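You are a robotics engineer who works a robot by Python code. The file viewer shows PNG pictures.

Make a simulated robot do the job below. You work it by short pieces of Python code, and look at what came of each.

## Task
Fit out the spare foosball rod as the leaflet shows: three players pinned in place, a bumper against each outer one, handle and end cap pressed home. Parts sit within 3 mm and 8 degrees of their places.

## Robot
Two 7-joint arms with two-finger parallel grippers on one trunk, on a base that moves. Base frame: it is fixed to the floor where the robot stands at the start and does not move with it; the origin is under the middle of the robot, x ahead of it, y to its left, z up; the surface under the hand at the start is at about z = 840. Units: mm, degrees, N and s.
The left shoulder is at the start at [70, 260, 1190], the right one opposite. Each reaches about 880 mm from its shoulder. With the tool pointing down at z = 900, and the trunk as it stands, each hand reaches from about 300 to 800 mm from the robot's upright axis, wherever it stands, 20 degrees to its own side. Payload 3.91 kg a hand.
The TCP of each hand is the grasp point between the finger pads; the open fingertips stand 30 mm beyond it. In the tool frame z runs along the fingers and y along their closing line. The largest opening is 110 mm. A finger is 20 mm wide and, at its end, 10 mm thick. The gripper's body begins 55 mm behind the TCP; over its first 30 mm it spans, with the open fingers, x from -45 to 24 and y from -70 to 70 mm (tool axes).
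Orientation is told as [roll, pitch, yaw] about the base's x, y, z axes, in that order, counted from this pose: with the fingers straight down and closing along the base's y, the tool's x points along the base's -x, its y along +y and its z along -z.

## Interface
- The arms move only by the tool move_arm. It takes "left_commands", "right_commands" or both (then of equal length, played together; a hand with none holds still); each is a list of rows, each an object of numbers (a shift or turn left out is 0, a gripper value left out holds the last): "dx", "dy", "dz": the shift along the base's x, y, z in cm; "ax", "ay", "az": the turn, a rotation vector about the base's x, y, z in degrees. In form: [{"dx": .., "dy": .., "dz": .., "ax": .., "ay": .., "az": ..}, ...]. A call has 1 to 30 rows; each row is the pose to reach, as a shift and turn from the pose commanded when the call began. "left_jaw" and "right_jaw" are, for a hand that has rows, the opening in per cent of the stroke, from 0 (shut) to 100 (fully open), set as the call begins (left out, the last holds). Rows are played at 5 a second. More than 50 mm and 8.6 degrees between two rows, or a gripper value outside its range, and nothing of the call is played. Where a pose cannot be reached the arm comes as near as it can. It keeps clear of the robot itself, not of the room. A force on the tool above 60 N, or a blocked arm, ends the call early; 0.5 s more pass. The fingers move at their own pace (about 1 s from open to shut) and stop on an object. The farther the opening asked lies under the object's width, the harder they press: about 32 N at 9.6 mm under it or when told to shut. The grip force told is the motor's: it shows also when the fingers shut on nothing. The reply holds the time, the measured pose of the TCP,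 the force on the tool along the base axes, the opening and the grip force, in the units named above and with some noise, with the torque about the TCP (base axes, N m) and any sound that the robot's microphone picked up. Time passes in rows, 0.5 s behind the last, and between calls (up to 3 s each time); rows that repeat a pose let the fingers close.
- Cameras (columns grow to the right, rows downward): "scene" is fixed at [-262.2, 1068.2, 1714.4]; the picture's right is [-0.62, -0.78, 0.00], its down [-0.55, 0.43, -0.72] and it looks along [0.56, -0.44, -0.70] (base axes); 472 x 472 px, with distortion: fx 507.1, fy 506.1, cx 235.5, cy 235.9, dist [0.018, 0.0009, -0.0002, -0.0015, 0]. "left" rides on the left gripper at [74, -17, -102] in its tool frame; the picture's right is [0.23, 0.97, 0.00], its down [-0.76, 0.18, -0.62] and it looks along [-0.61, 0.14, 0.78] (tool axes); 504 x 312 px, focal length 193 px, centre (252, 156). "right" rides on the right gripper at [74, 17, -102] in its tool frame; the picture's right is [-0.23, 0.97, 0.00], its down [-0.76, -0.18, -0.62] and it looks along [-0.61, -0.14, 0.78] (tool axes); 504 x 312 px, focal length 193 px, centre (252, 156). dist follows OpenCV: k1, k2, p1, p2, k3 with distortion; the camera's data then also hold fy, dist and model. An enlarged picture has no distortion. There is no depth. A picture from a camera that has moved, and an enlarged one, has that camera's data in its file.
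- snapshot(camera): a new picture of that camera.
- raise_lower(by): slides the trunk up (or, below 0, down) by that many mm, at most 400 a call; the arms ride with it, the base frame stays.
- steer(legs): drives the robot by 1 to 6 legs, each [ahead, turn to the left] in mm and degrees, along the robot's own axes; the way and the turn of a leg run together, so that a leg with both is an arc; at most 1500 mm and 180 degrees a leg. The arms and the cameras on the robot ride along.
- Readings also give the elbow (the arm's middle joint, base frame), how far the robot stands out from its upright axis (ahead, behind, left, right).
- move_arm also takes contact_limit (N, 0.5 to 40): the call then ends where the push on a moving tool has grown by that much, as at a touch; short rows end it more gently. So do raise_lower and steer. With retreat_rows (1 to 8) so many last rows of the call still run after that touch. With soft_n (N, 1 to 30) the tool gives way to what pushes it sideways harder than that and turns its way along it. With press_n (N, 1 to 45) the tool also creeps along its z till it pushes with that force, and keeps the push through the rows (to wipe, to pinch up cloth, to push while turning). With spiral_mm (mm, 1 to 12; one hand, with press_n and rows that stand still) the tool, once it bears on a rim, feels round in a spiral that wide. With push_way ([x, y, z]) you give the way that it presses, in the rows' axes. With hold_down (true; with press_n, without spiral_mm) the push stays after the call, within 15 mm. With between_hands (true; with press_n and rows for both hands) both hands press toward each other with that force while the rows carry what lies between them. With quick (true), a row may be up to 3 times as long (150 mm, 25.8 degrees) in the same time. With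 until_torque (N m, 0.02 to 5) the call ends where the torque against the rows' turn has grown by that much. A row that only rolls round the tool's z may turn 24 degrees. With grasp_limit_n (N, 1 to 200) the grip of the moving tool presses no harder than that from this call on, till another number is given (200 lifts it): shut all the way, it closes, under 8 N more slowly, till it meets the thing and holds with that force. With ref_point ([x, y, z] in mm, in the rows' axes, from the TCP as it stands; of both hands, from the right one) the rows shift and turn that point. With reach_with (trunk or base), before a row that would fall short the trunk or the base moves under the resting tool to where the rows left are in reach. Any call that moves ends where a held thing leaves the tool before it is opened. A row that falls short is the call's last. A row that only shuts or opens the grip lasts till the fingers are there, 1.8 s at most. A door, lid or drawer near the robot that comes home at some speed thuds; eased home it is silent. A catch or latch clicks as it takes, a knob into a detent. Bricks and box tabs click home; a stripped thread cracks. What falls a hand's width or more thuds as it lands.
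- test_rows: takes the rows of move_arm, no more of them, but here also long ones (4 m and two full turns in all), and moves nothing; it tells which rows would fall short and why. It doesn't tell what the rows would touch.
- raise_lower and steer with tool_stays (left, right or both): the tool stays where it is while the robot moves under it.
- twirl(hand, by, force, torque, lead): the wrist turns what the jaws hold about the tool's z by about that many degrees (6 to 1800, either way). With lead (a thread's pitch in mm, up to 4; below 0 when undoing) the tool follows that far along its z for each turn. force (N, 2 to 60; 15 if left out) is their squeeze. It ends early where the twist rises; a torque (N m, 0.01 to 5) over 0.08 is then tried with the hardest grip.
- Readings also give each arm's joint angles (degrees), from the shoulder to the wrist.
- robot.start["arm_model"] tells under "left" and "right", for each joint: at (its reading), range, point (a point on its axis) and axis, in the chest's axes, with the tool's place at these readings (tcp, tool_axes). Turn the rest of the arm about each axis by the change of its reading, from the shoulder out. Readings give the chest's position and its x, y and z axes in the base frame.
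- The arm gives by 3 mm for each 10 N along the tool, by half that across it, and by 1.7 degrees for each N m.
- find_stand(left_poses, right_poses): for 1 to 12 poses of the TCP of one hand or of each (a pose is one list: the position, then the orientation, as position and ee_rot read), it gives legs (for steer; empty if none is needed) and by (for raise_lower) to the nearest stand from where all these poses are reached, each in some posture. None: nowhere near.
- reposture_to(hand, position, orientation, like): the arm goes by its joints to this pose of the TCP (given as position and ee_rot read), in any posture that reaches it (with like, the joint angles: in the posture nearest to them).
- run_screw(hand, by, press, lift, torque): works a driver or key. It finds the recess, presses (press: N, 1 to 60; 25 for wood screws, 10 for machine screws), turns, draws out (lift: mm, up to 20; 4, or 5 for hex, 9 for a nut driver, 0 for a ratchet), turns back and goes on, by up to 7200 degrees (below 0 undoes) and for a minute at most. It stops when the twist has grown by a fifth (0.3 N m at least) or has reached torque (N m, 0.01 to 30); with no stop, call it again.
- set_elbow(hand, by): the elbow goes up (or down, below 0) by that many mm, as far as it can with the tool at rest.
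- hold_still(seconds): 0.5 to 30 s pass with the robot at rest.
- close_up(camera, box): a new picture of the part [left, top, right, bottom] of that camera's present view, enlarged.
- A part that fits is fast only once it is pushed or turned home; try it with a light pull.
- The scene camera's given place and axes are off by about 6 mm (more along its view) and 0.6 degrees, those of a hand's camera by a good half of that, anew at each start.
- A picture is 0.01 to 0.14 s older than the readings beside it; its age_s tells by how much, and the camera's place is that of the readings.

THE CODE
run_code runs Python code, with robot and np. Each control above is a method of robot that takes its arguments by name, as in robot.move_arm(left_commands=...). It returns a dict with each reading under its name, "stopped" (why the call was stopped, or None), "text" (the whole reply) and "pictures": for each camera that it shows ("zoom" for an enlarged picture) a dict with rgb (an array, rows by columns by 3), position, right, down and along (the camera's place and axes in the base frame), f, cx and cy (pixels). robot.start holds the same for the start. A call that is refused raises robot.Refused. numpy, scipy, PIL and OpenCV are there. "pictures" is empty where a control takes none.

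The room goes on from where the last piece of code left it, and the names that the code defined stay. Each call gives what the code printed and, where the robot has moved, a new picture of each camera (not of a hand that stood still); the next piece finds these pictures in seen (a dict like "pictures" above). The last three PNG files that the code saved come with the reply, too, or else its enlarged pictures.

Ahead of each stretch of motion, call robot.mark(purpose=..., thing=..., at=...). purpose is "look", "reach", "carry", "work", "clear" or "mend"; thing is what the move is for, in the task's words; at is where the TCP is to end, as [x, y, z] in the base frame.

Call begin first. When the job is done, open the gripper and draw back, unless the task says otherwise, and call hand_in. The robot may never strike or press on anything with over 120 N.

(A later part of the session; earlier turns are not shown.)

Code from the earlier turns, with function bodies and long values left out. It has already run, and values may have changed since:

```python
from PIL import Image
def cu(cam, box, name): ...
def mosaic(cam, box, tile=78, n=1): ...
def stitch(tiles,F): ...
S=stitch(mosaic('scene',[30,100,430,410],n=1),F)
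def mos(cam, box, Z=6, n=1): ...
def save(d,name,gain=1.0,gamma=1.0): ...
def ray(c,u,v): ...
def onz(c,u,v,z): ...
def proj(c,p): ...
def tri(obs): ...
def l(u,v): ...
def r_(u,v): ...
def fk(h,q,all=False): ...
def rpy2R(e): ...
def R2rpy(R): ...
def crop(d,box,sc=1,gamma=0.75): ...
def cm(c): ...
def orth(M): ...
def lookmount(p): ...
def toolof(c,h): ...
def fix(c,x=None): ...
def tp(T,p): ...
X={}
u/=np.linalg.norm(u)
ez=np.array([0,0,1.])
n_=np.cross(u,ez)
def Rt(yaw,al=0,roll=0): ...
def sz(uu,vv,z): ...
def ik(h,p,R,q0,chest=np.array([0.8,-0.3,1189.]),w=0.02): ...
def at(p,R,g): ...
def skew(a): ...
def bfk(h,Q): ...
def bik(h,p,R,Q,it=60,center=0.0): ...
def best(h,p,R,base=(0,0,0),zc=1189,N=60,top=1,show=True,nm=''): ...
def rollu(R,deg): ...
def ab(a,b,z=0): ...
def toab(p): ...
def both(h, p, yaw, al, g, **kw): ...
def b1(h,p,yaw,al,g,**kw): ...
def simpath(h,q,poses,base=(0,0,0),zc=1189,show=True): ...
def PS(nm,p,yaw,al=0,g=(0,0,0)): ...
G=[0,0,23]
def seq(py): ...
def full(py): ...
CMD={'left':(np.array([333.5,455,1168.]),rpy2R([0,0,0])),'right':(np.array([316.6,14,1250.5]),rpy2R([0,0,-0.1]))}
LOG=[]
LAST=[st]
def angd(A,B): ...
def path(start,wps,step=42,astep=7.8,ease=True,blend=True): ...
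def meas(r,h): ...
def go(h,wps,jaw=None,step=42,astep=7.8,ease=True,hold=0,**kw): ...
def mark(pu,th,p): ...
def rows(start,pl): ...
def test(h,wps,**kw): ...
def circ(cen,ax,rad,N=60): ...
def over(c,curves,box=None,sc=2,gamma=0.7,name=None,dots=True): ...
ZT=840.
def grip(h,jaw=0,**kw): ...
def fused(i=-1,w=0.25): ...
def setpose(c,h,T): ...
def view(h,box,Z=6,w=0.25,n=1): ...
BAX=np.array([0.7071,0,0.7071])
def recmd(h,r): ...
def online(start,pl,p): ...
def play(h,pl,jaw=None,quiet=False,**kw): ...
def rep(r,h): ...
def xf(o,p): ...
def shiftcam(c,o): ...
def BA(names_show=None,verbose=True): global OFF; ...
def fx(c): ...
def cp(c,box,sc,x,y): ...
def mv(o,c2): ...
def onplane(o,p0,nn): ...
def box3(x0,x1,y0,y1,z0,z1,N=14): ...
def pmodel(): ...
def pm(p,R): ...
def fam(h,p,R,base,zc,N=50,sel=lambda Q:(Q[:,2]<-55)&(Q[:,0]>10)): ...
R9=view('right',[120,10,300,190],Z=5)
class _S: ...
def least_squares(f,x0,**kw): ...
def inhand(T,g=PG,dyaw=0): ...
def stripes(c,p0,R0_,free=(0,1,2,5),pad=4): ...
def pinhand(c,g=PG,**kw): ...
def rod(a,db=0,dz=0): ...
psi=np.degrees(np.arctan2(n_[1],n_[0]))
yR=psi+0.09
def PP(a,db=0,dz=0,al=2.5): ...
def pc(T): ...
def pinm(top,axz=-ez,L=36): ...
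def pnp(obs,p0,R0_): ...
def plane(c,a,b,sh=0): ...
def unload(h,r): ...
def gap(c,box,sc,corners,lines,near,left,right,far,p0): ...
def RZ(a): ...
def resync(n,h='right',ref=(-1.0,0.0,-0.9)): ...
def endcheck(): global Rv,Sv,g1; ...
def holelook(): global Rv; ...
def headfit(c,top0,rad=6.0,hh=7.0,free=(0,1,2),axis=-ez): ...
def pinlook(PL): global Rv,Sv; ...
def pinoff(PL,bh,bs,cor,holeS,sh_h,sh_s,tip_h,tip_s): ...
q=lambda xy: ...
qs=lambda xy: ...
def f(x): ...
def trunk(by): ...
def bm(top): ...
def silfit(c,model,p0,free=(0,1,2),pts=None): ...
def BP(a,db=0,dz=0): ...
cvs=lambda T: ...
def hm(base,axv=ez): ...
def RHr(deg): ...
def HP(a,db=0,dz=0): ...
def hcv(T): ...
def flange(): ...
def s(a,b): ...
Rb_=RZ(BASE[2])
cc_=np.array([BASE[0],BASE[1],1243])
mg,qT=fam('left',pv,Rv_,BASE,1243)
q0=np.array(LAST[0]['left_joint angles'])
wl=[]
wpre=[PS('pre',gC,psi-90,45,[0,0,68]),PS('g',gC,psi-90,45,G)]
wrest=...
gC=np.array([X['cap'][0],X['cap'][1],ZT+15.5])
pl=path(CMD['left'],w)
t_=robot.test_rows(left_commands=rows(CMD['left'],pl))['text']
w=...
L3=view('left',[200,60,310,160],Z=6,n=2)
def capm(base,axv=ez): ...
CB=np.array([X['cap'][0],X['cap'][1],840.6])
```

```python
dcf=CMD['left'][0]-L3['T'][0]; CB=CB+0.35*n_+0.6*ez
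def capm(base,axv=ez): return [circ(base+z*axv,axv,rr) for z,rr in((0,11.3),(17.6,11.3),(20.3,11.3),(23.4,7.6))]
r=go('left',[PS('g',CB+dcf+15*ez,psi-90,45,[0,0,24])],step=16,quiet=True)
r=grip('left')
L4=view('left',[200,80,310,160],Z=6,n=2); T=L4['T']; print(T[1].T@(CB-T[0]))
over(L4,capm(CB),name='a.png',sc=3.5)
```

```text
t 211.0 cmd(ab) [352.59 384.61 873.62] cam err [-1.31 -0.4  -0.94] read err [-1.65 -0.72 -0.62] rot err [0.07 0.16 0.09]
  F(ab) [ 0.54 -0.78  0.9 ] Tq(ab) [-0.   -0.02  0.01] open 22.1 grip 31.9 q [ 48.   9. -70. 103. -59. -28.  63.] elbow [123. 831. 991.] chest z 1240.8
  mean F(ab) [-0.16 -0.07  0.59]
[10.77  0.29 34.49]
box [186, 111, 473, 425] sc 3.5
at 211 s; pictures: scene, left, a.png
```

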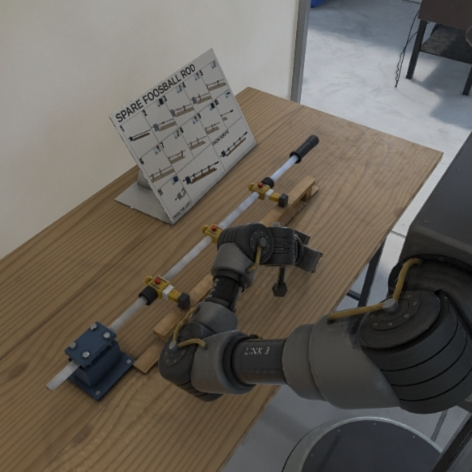

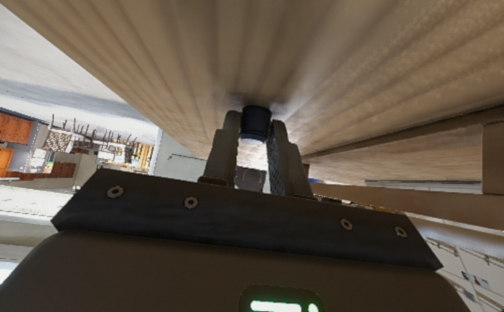

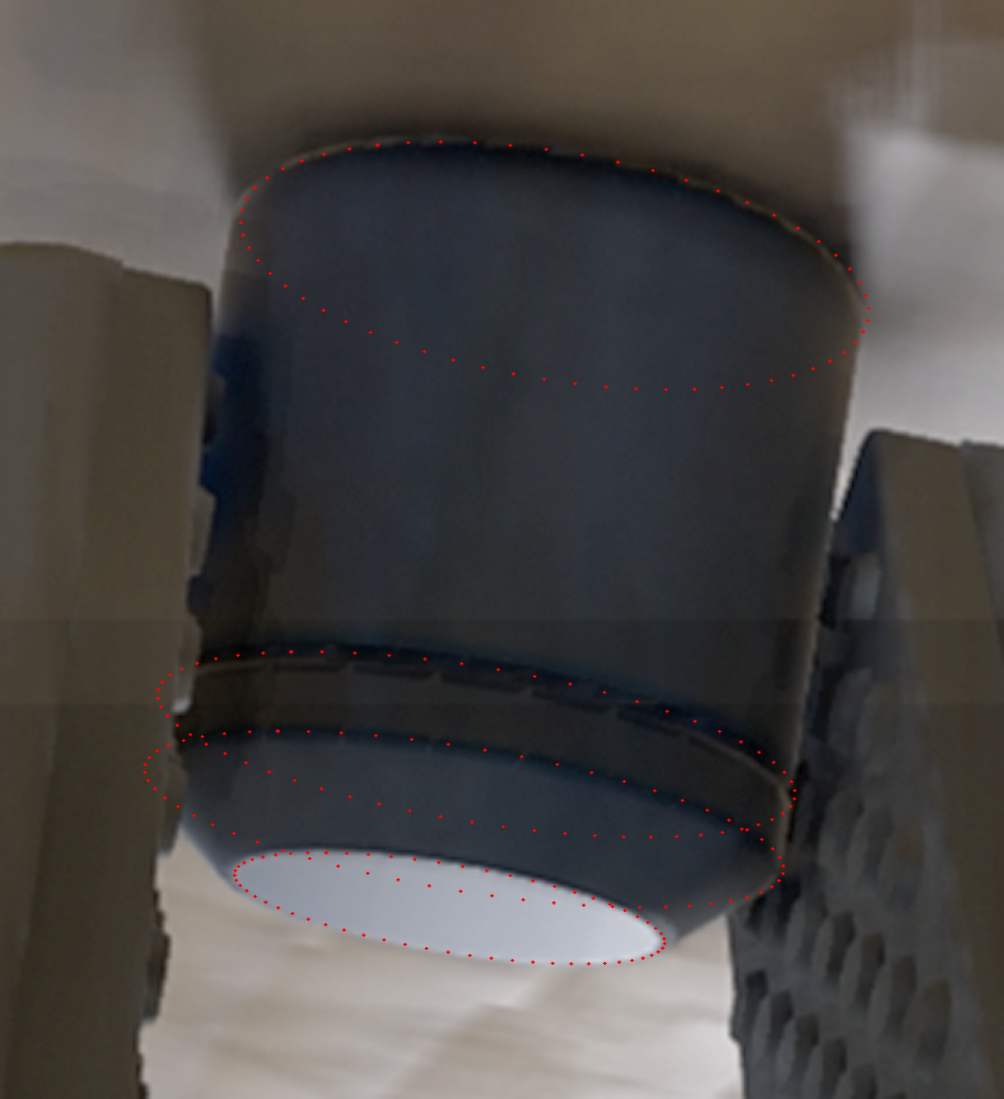

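```python
CLEAD=np.array([10.77,0.2,34.5]); RCp=Rt(yR+90,-45); print(RCp@BAX,-u)
def CP(a,db=0,dz=0): return ('',at(rod(a,db,dz),RCp,CLEAD),RCp)
c=CMD['left']
w1=[('up',c[0]+70*ez+10*u,c[1]),PS('v',ab(640,450,1030),-135,8,G)]
w2=[PS('v',ab(860,540,1010),-215,-28,G),PS('v',rod(945,0,45),psi+90,-43,CLEAD),CP(930)]
def elb(h,q,pl,center):
    q=np.array(q,float)[None]; out=[]
    for p,R_ in pl:
        q,e,el=bik(h,Rb_.T@(p-cc_),Rb_.T@R_,q,it=14,center=center); out.append(np.r_[toab(Rb_@el[0]+cc_).round(),round(e[0])])
    return np.array(out),q[0]
pl=path(c,w1+w2,step=40,astep=8.2); print(len(pl))
for ce in(0,5):
    o,q_=elb('left',r['left_joint angles'],pl,ce); print(o[::3].T,q_.round())
print(robot.test_rows(left_commands=rows(c,(pl+[CP(897)[1:]])[:30]))['text'])
```

```text
[ 0.29 -0.96 -0.  ] [ 0.29 -0.96 -0.  ]
28
[[ 767.  799.  845.  879.  930.  995. 1046. 1069. 1041.  982.]
 [ 363.  409.  426.  413.  382.  334.  276.  239.  287.  351.]
 [1007. 1090. 1187. 1297. 1318. 1303. 1280. 1262. 1255. 1213.]
 [   0.    0.    0.    0.    0.    0.    0.    0.    0.    0.]] [  88.   44. -130.   39.  -53.   75. -172.]
[[ 768.  808.  853.  877.  923.  987. 1042. 1068. 1041.  998.]
 [ 365.  416.  427.  407.  373.  328.  274.  239.  285.  337.]
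 [1010. 1114. 1226. 1329. 1363. 1347. 1313. 1282. 1268. 1226.]
 [   0.    0.    0.    0.    0.    0.    0.    0.    0.    0.]] [  91.   47. -134.   46.  -38.   73. -158.]
every row is in reach
at 211 s; pictures: scene
```

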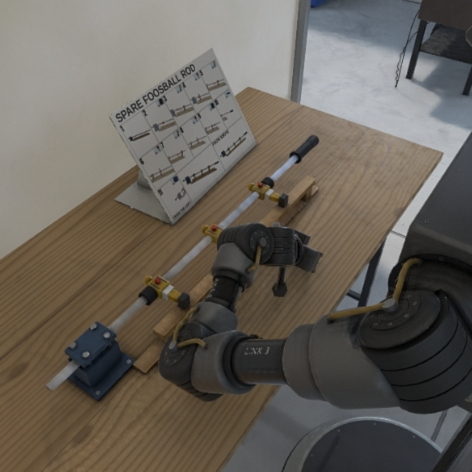

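```python
mark('carry','end cap',CP(897.5)[1])
r=play('left',pl+[pl[-1]])
L5=view('left',[200,40,310,160],Z=6,n=2)
def ccv(T):
    b=tp(T,CLEAD); axv=-(T[1]@BAX); return capm(b,axv)+[circ(b,axv,8.5),circ(rod(915.5),u,6),circ(rod(913.5),u,8),circ(rod(890),u,8)]
over(L5,ccv(L5['T']),name='a.png',sc=2)
Sv=mos('scene',[5,355,80,430],n=3); Sv['cam']='scene'; over(Sv,ccv(L5['T']),name='c.png',sc=4.5,gamma=0.6); print('fused-cmd',toab(tp(L5['T'],CLEAD)-tp(CMD['left'],CLEAD)))
```

```text
t 217.3 cmd(ab) [962.01 566.23 927.18] cam err [-0.63  0.58 -1.08] read err [-1.17  0.06 -0.88] rot err [-0.09  0.35  0.32]
  F(ab) [-0.36  0.52  0.4 ] Tq(ab) [ 0.01  0.04 -0.01] open 22.1 grip 32.0 q [  92.   48. -135.   49.  -35.   71. -155.] elbow [  31. 1056. 1228.] chest z 1241.3
box [186, 53, 496, 665] sc 2
box [94, 76, 389, 363] sc 4.5
fused-cmd [-0.4   0.26 -0.59]
at 217 s; pictures: scene, left, a.png, c.png
```

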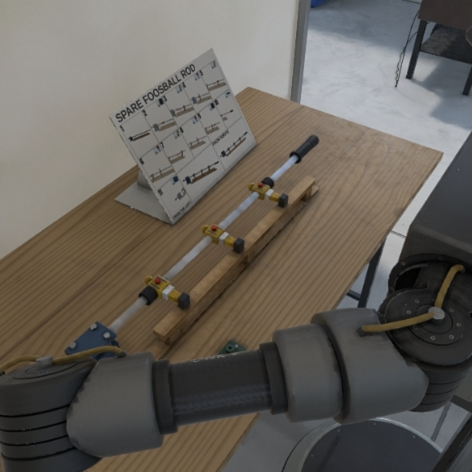

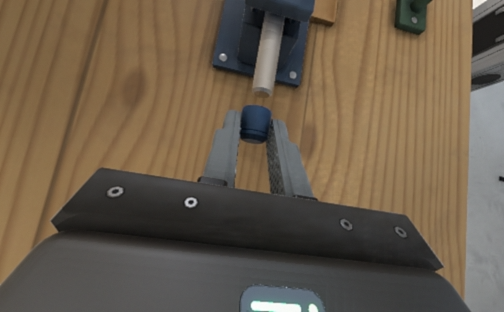

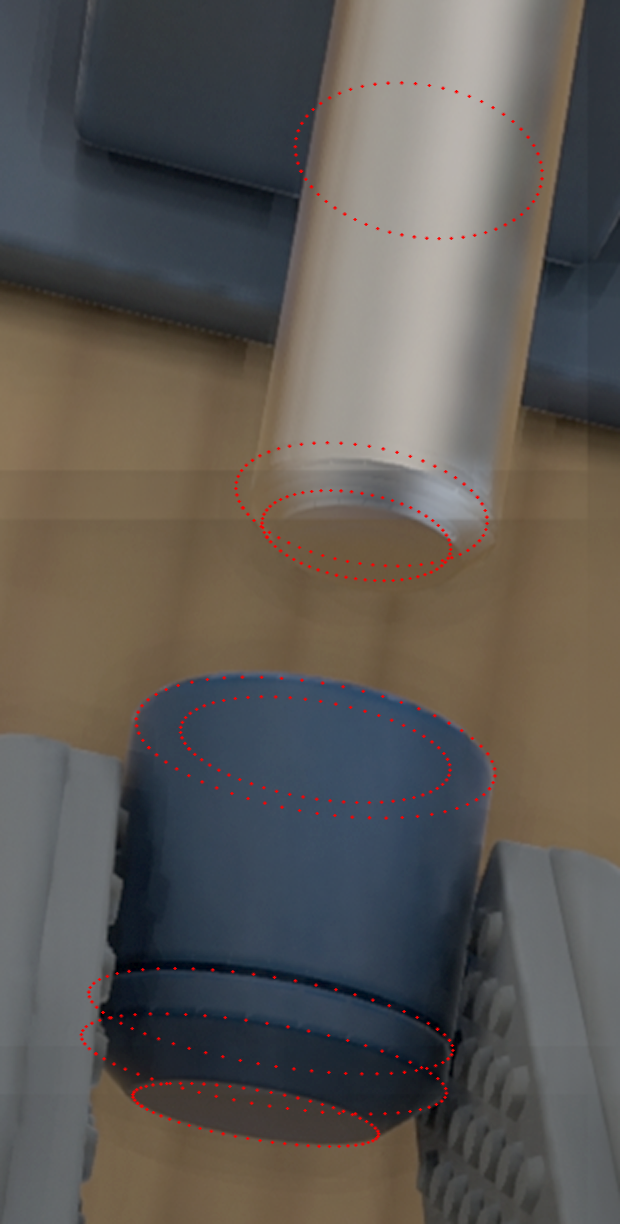

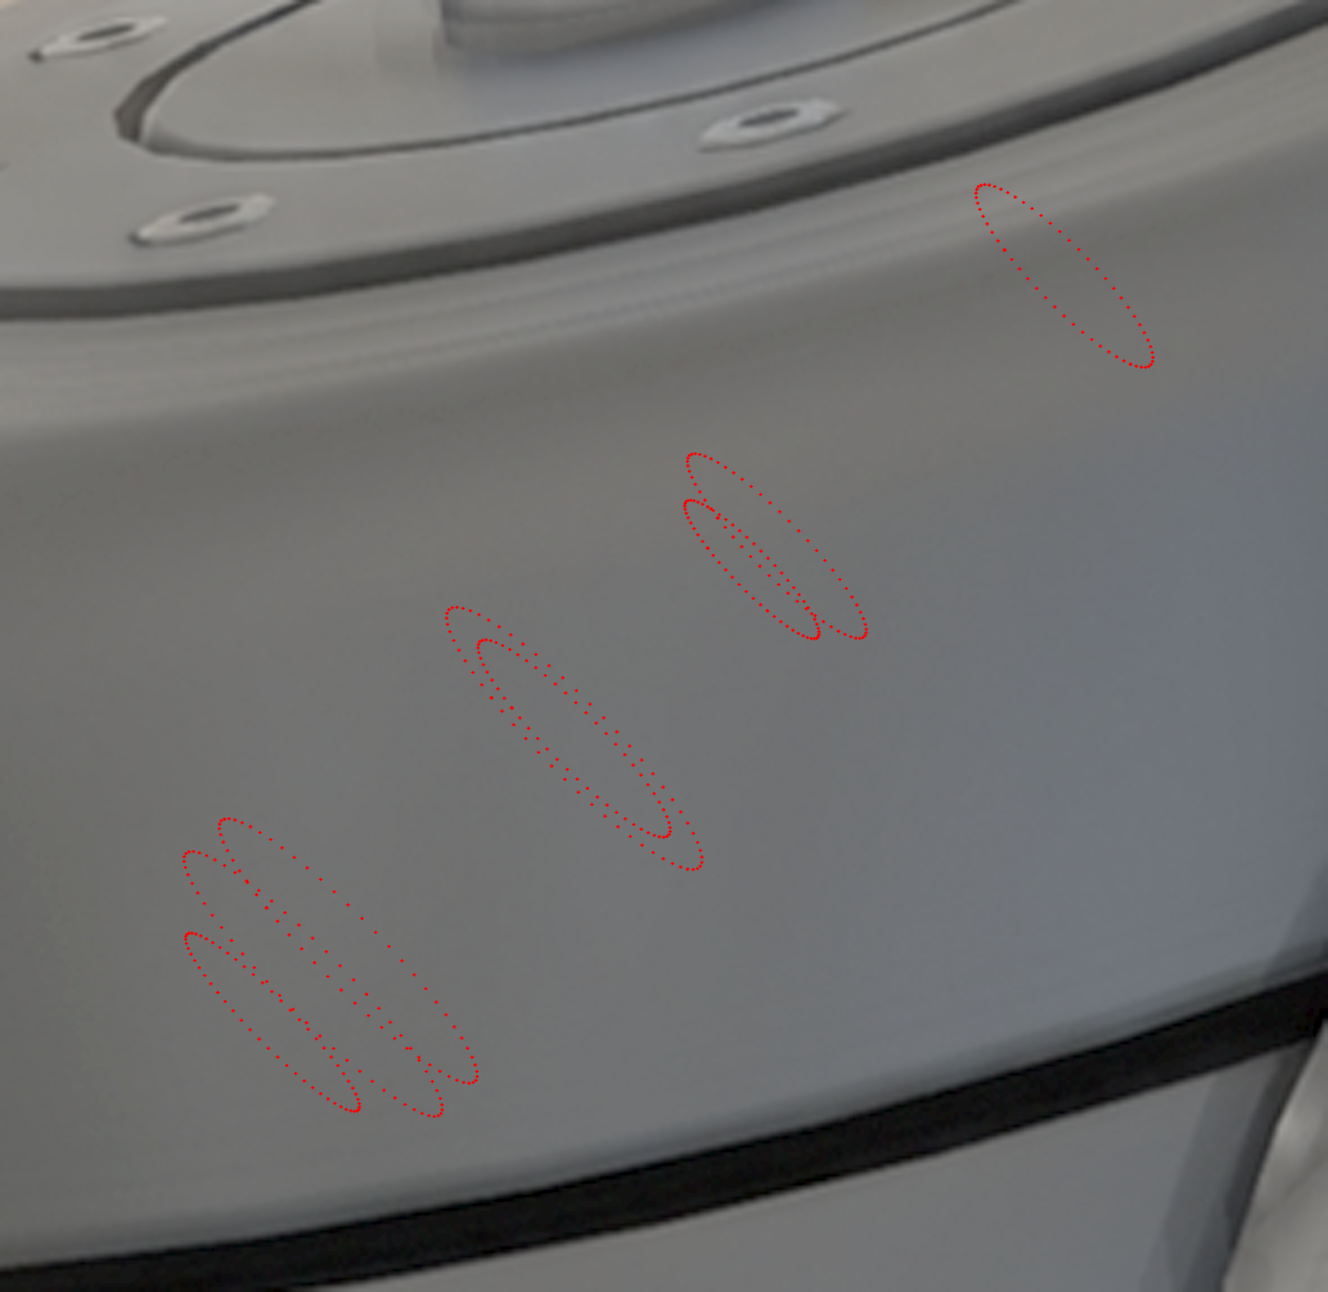

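```python
L6=view('left',[212,5,310,100],Z=6,n=3); Image.fromarray(crop(L6,[0,100,640,600],2.5,0.7)).save('a.png')
for xy in((548.5,387),(792.5,331),(750.5,103)): print(toab(onz(fx(R9),*xy,X['scr'][2])))
print(toab(onz(fx(S),*s(333,1438)[1:],X['scr'][2])))
```

```text
[774.92 526.21 848.61]
[775.09 606.02 848.61]
[854.78 605.84 848.61]
[855.37 526.3  848.61]
at 217 s; pictures: a.png
```

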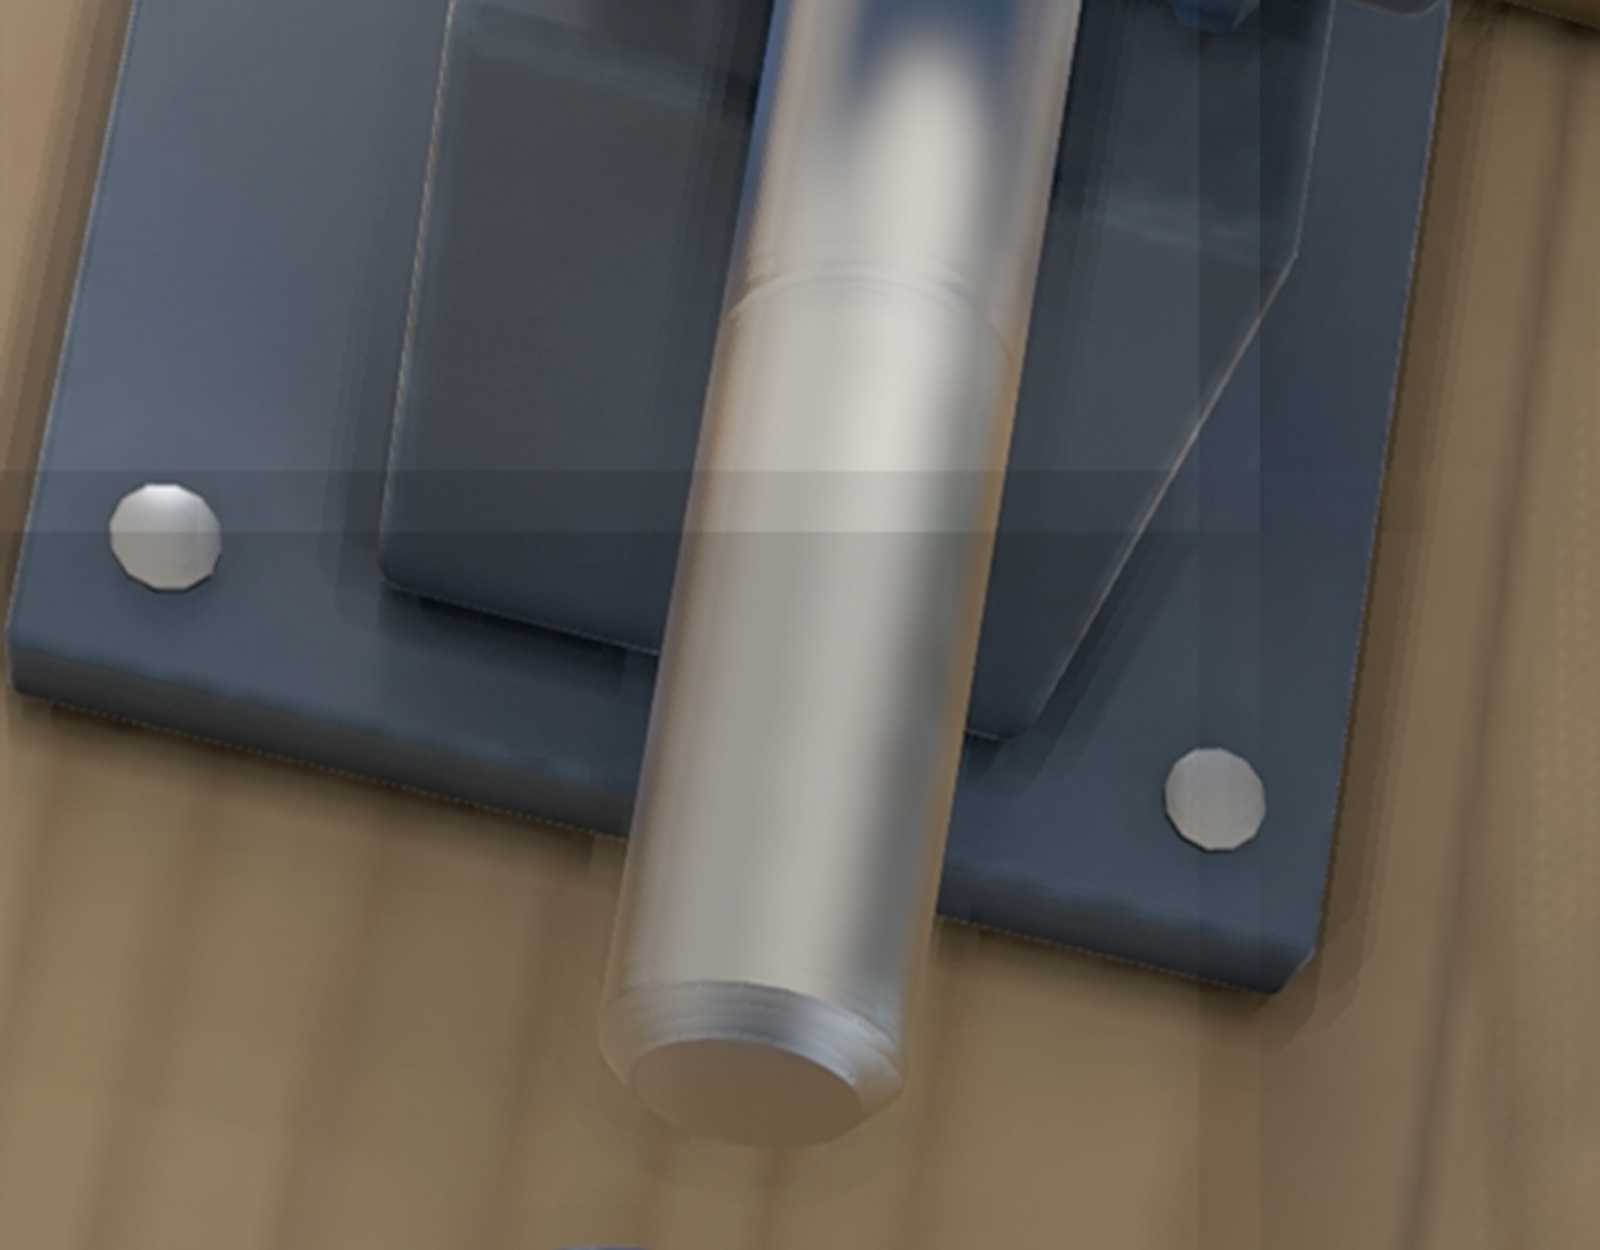

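```python
import inspect
print(CMD['left'])
print(CP(930))
print(CLEAD, RCp)
```

```text
(array([ 267.71, 1083.7 ,  927.18]), array([[ 0.2 , -0.96,  0.2 ],
       [-0.68, -0.29, -0.68],
       [ 0.71,  0.  , -0.71]]))
('', array([ 267.71, 1083.7 ,  927.18]), array([[ 0.2 , -0.96,  0.2 ],
       [-0.68, -0.29, -0.68],
       [ 0.71,  0.  , -0.71]]))
[10.77  0.2  34.5 ] [[ 0.2  -0.96  0.2 ]
 [-0.68 -0.29 -0.68]
 [ 0.71  0.   -0.71]]
at 217 s; pictures: none, as the robot has not moved
```

```python
B=(0,100);S_=2.5
for nm,(x,y),w in (('s1',(165.5,537.5),(854.9,606.0,848.6)),('s2',(1215,799),(855.1,526.2,848.6))):
    o=cp(L6,B,S_,x,y); print(nm,toab(onplane(o,np.array([0,0,848.6]),ez)),w)
cc=fx(L6)
print('cam',toab(cc['position']))
def rr(x,y):
    o=cp(L6,B,S_,x,y); a,d=ray(fx(o[0]),o[1],o[2]); return a,d/np.linalg.norm(d)
for l,r2 in zip([(752,150),(700,440),(632,820)],[(1056,150),(1008,440),(951,820)]):
    angs=[]
    for q in (l,r2):
        a0,d=rr(*q); angs.append(np.arctan2(d@n_,-d[2]))
    half=abs(angs[0]-angs[1])/2; mid=np.mean(angs); D=8/np.sin(half)
    c0=toab(a0); print('dist',D,'b',c0[1]+D*np.sin(mid),'z',c0[2]-D*np.cos(mid), 'b at z910.4',c0[1]+(c0[2]-910.4)*np.tan(mid))
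print(toab(rod(915)))
for zz in (908.4,910.4,912.4): print(zz,toab(onplane(cp(L6,B,S_,747,1092),np.array([0,0,zz]),ez)))
c=robot.snapshot(camera='left')['pictures']['left']; save(c,'l.png') if False else None
Image.fromarray(crop(c,(0,0,504,312),2.5)).save('l.png')
Image.fromarray(crop(L6,(0,100,600,600),2.5)).save('l6.png'); print(L6['rgb'].shape)
```

```text
s1 [855.87 605.16 848.6 ] (854.9, 606.0, 848.6)
s2 [855.81 525.22 848.6 ] (855.1, 526.2, 848.6)
cam [ 980.7   583.63 1048.08]
dist 141.11235812649068 b 564.8482884234829 z 908.2250840830416 b at z910.4 565.1402900065273
dist 141.1937803237125 b 564.9143118884039 z 908.1340885829659 b at z910.4 565.2172636238007
dist 138.74765817818948 b 565.1842493237256 z 910.5658971799967 b at z910.4 565.1620023305162
[915.  566.1 910.4]
908.4 [915.04 564.85 908.4 ]
910.4 [915.98 565.12 910.4 ]
912.4 [916.92 565.39 912.4 ]
(600, 983, 3)
at 217 s; pictures: l.png, l6.png
```

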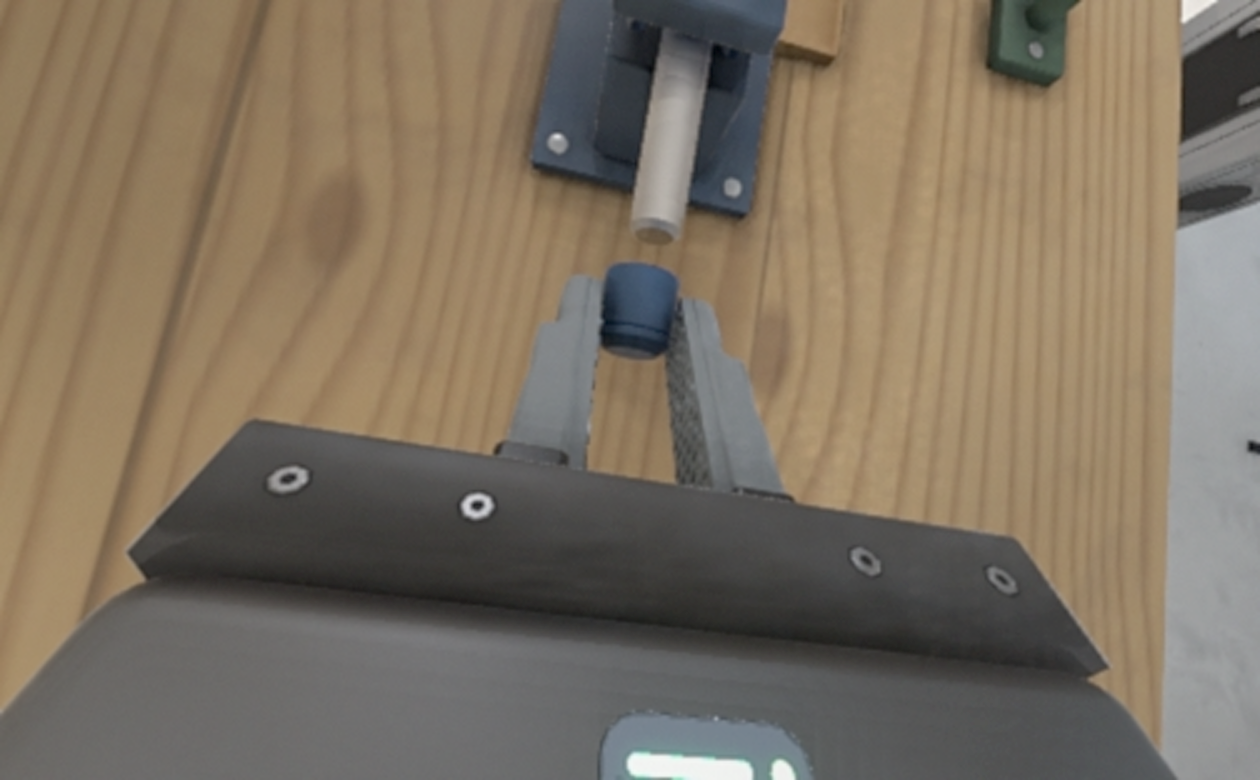

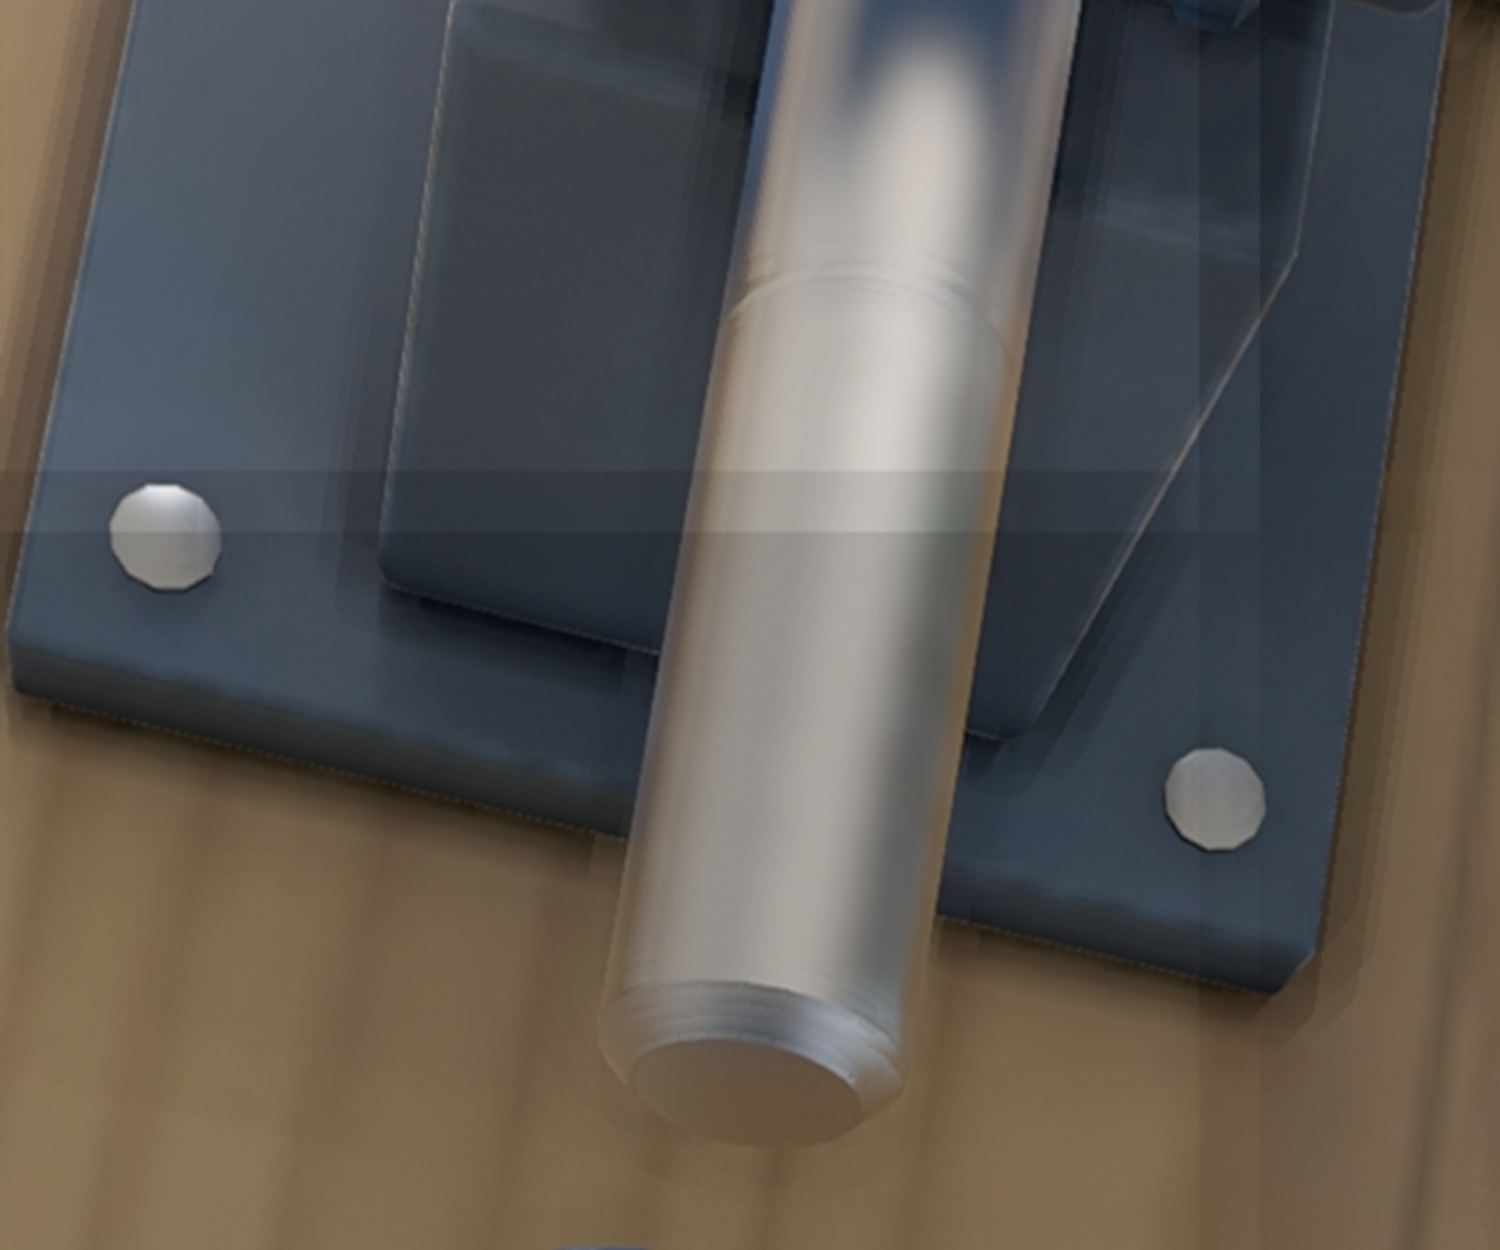

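```python
DB,DZ=-1.2,0.5
mark('work','end cap',CP(897,DB,DZ)[1])
r=play('left',[CP(a,DB,DZ)[1:] for a in (924,918,913,908,903,899,895,892)],contact_limit=12)
print(r['text'])
print('lead',toab(tp(r['T'],CLEAD)),'cmd',toab(tp(CMD['left'],CLEAD)))
```

```text
t 219.8 cmd(ab) [929.48 565.08 927.68] cam err [-0.46  1.   -0.22] read err [0.46 0.55 0.42] rot err [-0.04  0.24  0.33]
  F(ab) [1.87 2.12 0.8 ] Tq(ab) [-0.02 -0.03 -0.06] open 22.1 grip 31.9 q [  93.   50. -131.   57.  -36.   64. -152.] elbow [  25. 1058. 1234.] chest z 1241.3
  > heard: snap
  > stopped in row 8 (left hand): the force on the tool changed by as much as was asked; the commanded pose now lies on the row's line, as far along as the tool got
t: 219.8
left_position: [276.3, 1052.8, 928.1]
left_ee_rot: [-0.1, 44.8, 106.9]
left_ft_force: [1.5, 2.4, 0.8]
left_ft_torque: [-0.02, -0.03, -0.06]
left_opening: 22.1
left_grasp_force: 31.9
left_joint angles: [93.2, 50.1, -131.1, 57.3, -36.4, 64.2, -152.4]
left_elbow: [25.2, 1058.5, 1234.2]
right_position: [152.7, -173.8, 1058.1]
right_ee_rot: [0.0, -9.7, 91.7]
right_ft_force: [-0.3, 0.2, 0.1]
right_ft_torque: [-0.02, -0.03, 0.01]
right_opening: 49.9
right_grasp_force: 0.2
right_joint angles: [51.9, 130.3, -74.2, 104.8, -70.0, 28.7, -3.2]
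right_elbow: [-60.9, -122.2, 1387.5]
left joints allow a turn about the tool's z of: [40.0, -360.0]
trunk travel left (down, up): [-752.0, 188.0]
robot x, y, heading: [-131.9, 452.4, 17.3]
stands out: [627.0, 284.0, 649.0, 793.0]
chest position: [-134.4, 451.8, 1241.3]
chest axes: [[0.9547, 0.2975, -0.0002], [-0.2975, 0.9547, -0.0005], [0.0, 0.0005, 1.0]]
heard: snap
stopped in row 8 (left hand): the force on the tool changed by as much as was asked; the commanded pose now lies on the row's line, as far along as the tool got
lead [897.09 566.15 910.53] cmd [897.47 564.93 910.9 ]
at 220 s; pictures: scene, left
```

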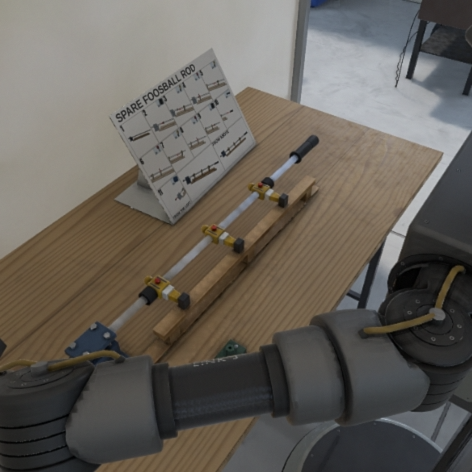

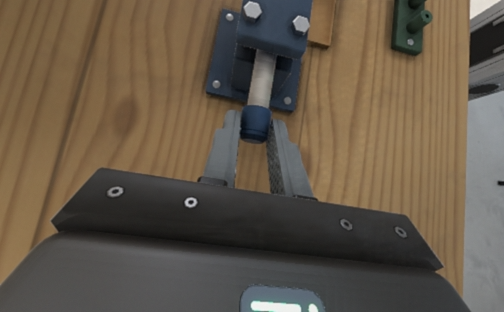

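```python
r=play('left',[CP(a,DB,DZ)[1:] for a in (894,891.5,891.5,891.5)])
print('lead',toab(tp(r['T'],CLEAD)))
r=play('left',[CP(a,DB,DZ)[1:] for a in (896,899,900.3,900.3,900.3)])
print('lead',toab(tp(r['T'],CLEAD)))
```

```text
t 220.8 cmd(ab) [923.51 565.09 927.68] cam err [ 5.44  1.03 -0.34] read err [6.34 0.51 0.32] rot err [-0.05  0.24  0.33]
  F(ab) [11.75  0.48  3.5 ] Tq(ab) [-0.05  0.21  0.02] open 22.1 grip 32.2 q [  93.   50. -131.   58.  -36.   64. -152.] elbow [  25. 1058. 1234.] chest z 1242.4
  mean F(ab) [11.42  2.34  2.14]
lead [897.02 566.19 910.41]
t 221.8 cmd(ab) [932.31 565.07 927.68] cam err [-2.11 -0.02 -0.67] read err [-2.3   0.68  0.22] rot err [-0.02 -0.09  0.13]
  F(ab) [-3.43  0.65 -0.5 ] Tq(ab) [0.01 0.04 0.14] open 22.1 grip 32.3 q [  93.   50. -131.   57.  -36.   65. -152.] elbow [  22. 1063. 1236.] chest z 1242.6
  mean F(ab) [-2.69  0.76  0.14]
lead [898.16 564.94 910.28]
at 222 s; pictures: scene
```

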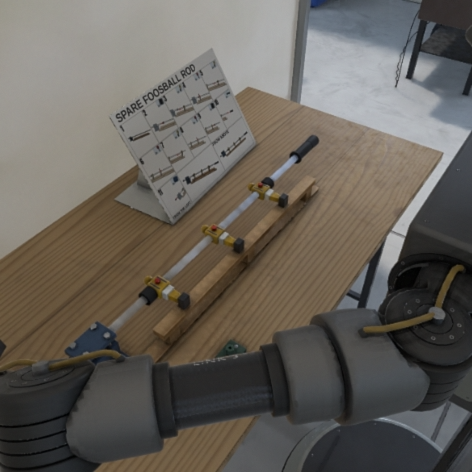

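```python
L7=view('left',(205,45,305,150),Z=6,n=1)
T7=r['T']
over(L7,ccv(T7),sc=2,box=[0,0,L7['rgb'].shape[1],L7['rgb'].shape[0]],name='l7.png')
Image.fromarray(crop(L7,(0,0,L7['rgb'].shape[1],L7['rgb'].shape[0]),2)).save('l7b.png')
print(L7['rgb'].shape)
```

```text
box [0, 0, 983, 887] sc 2
(887, 983, 3)
at 222 s; pictures: l7.png, l7b.png
```

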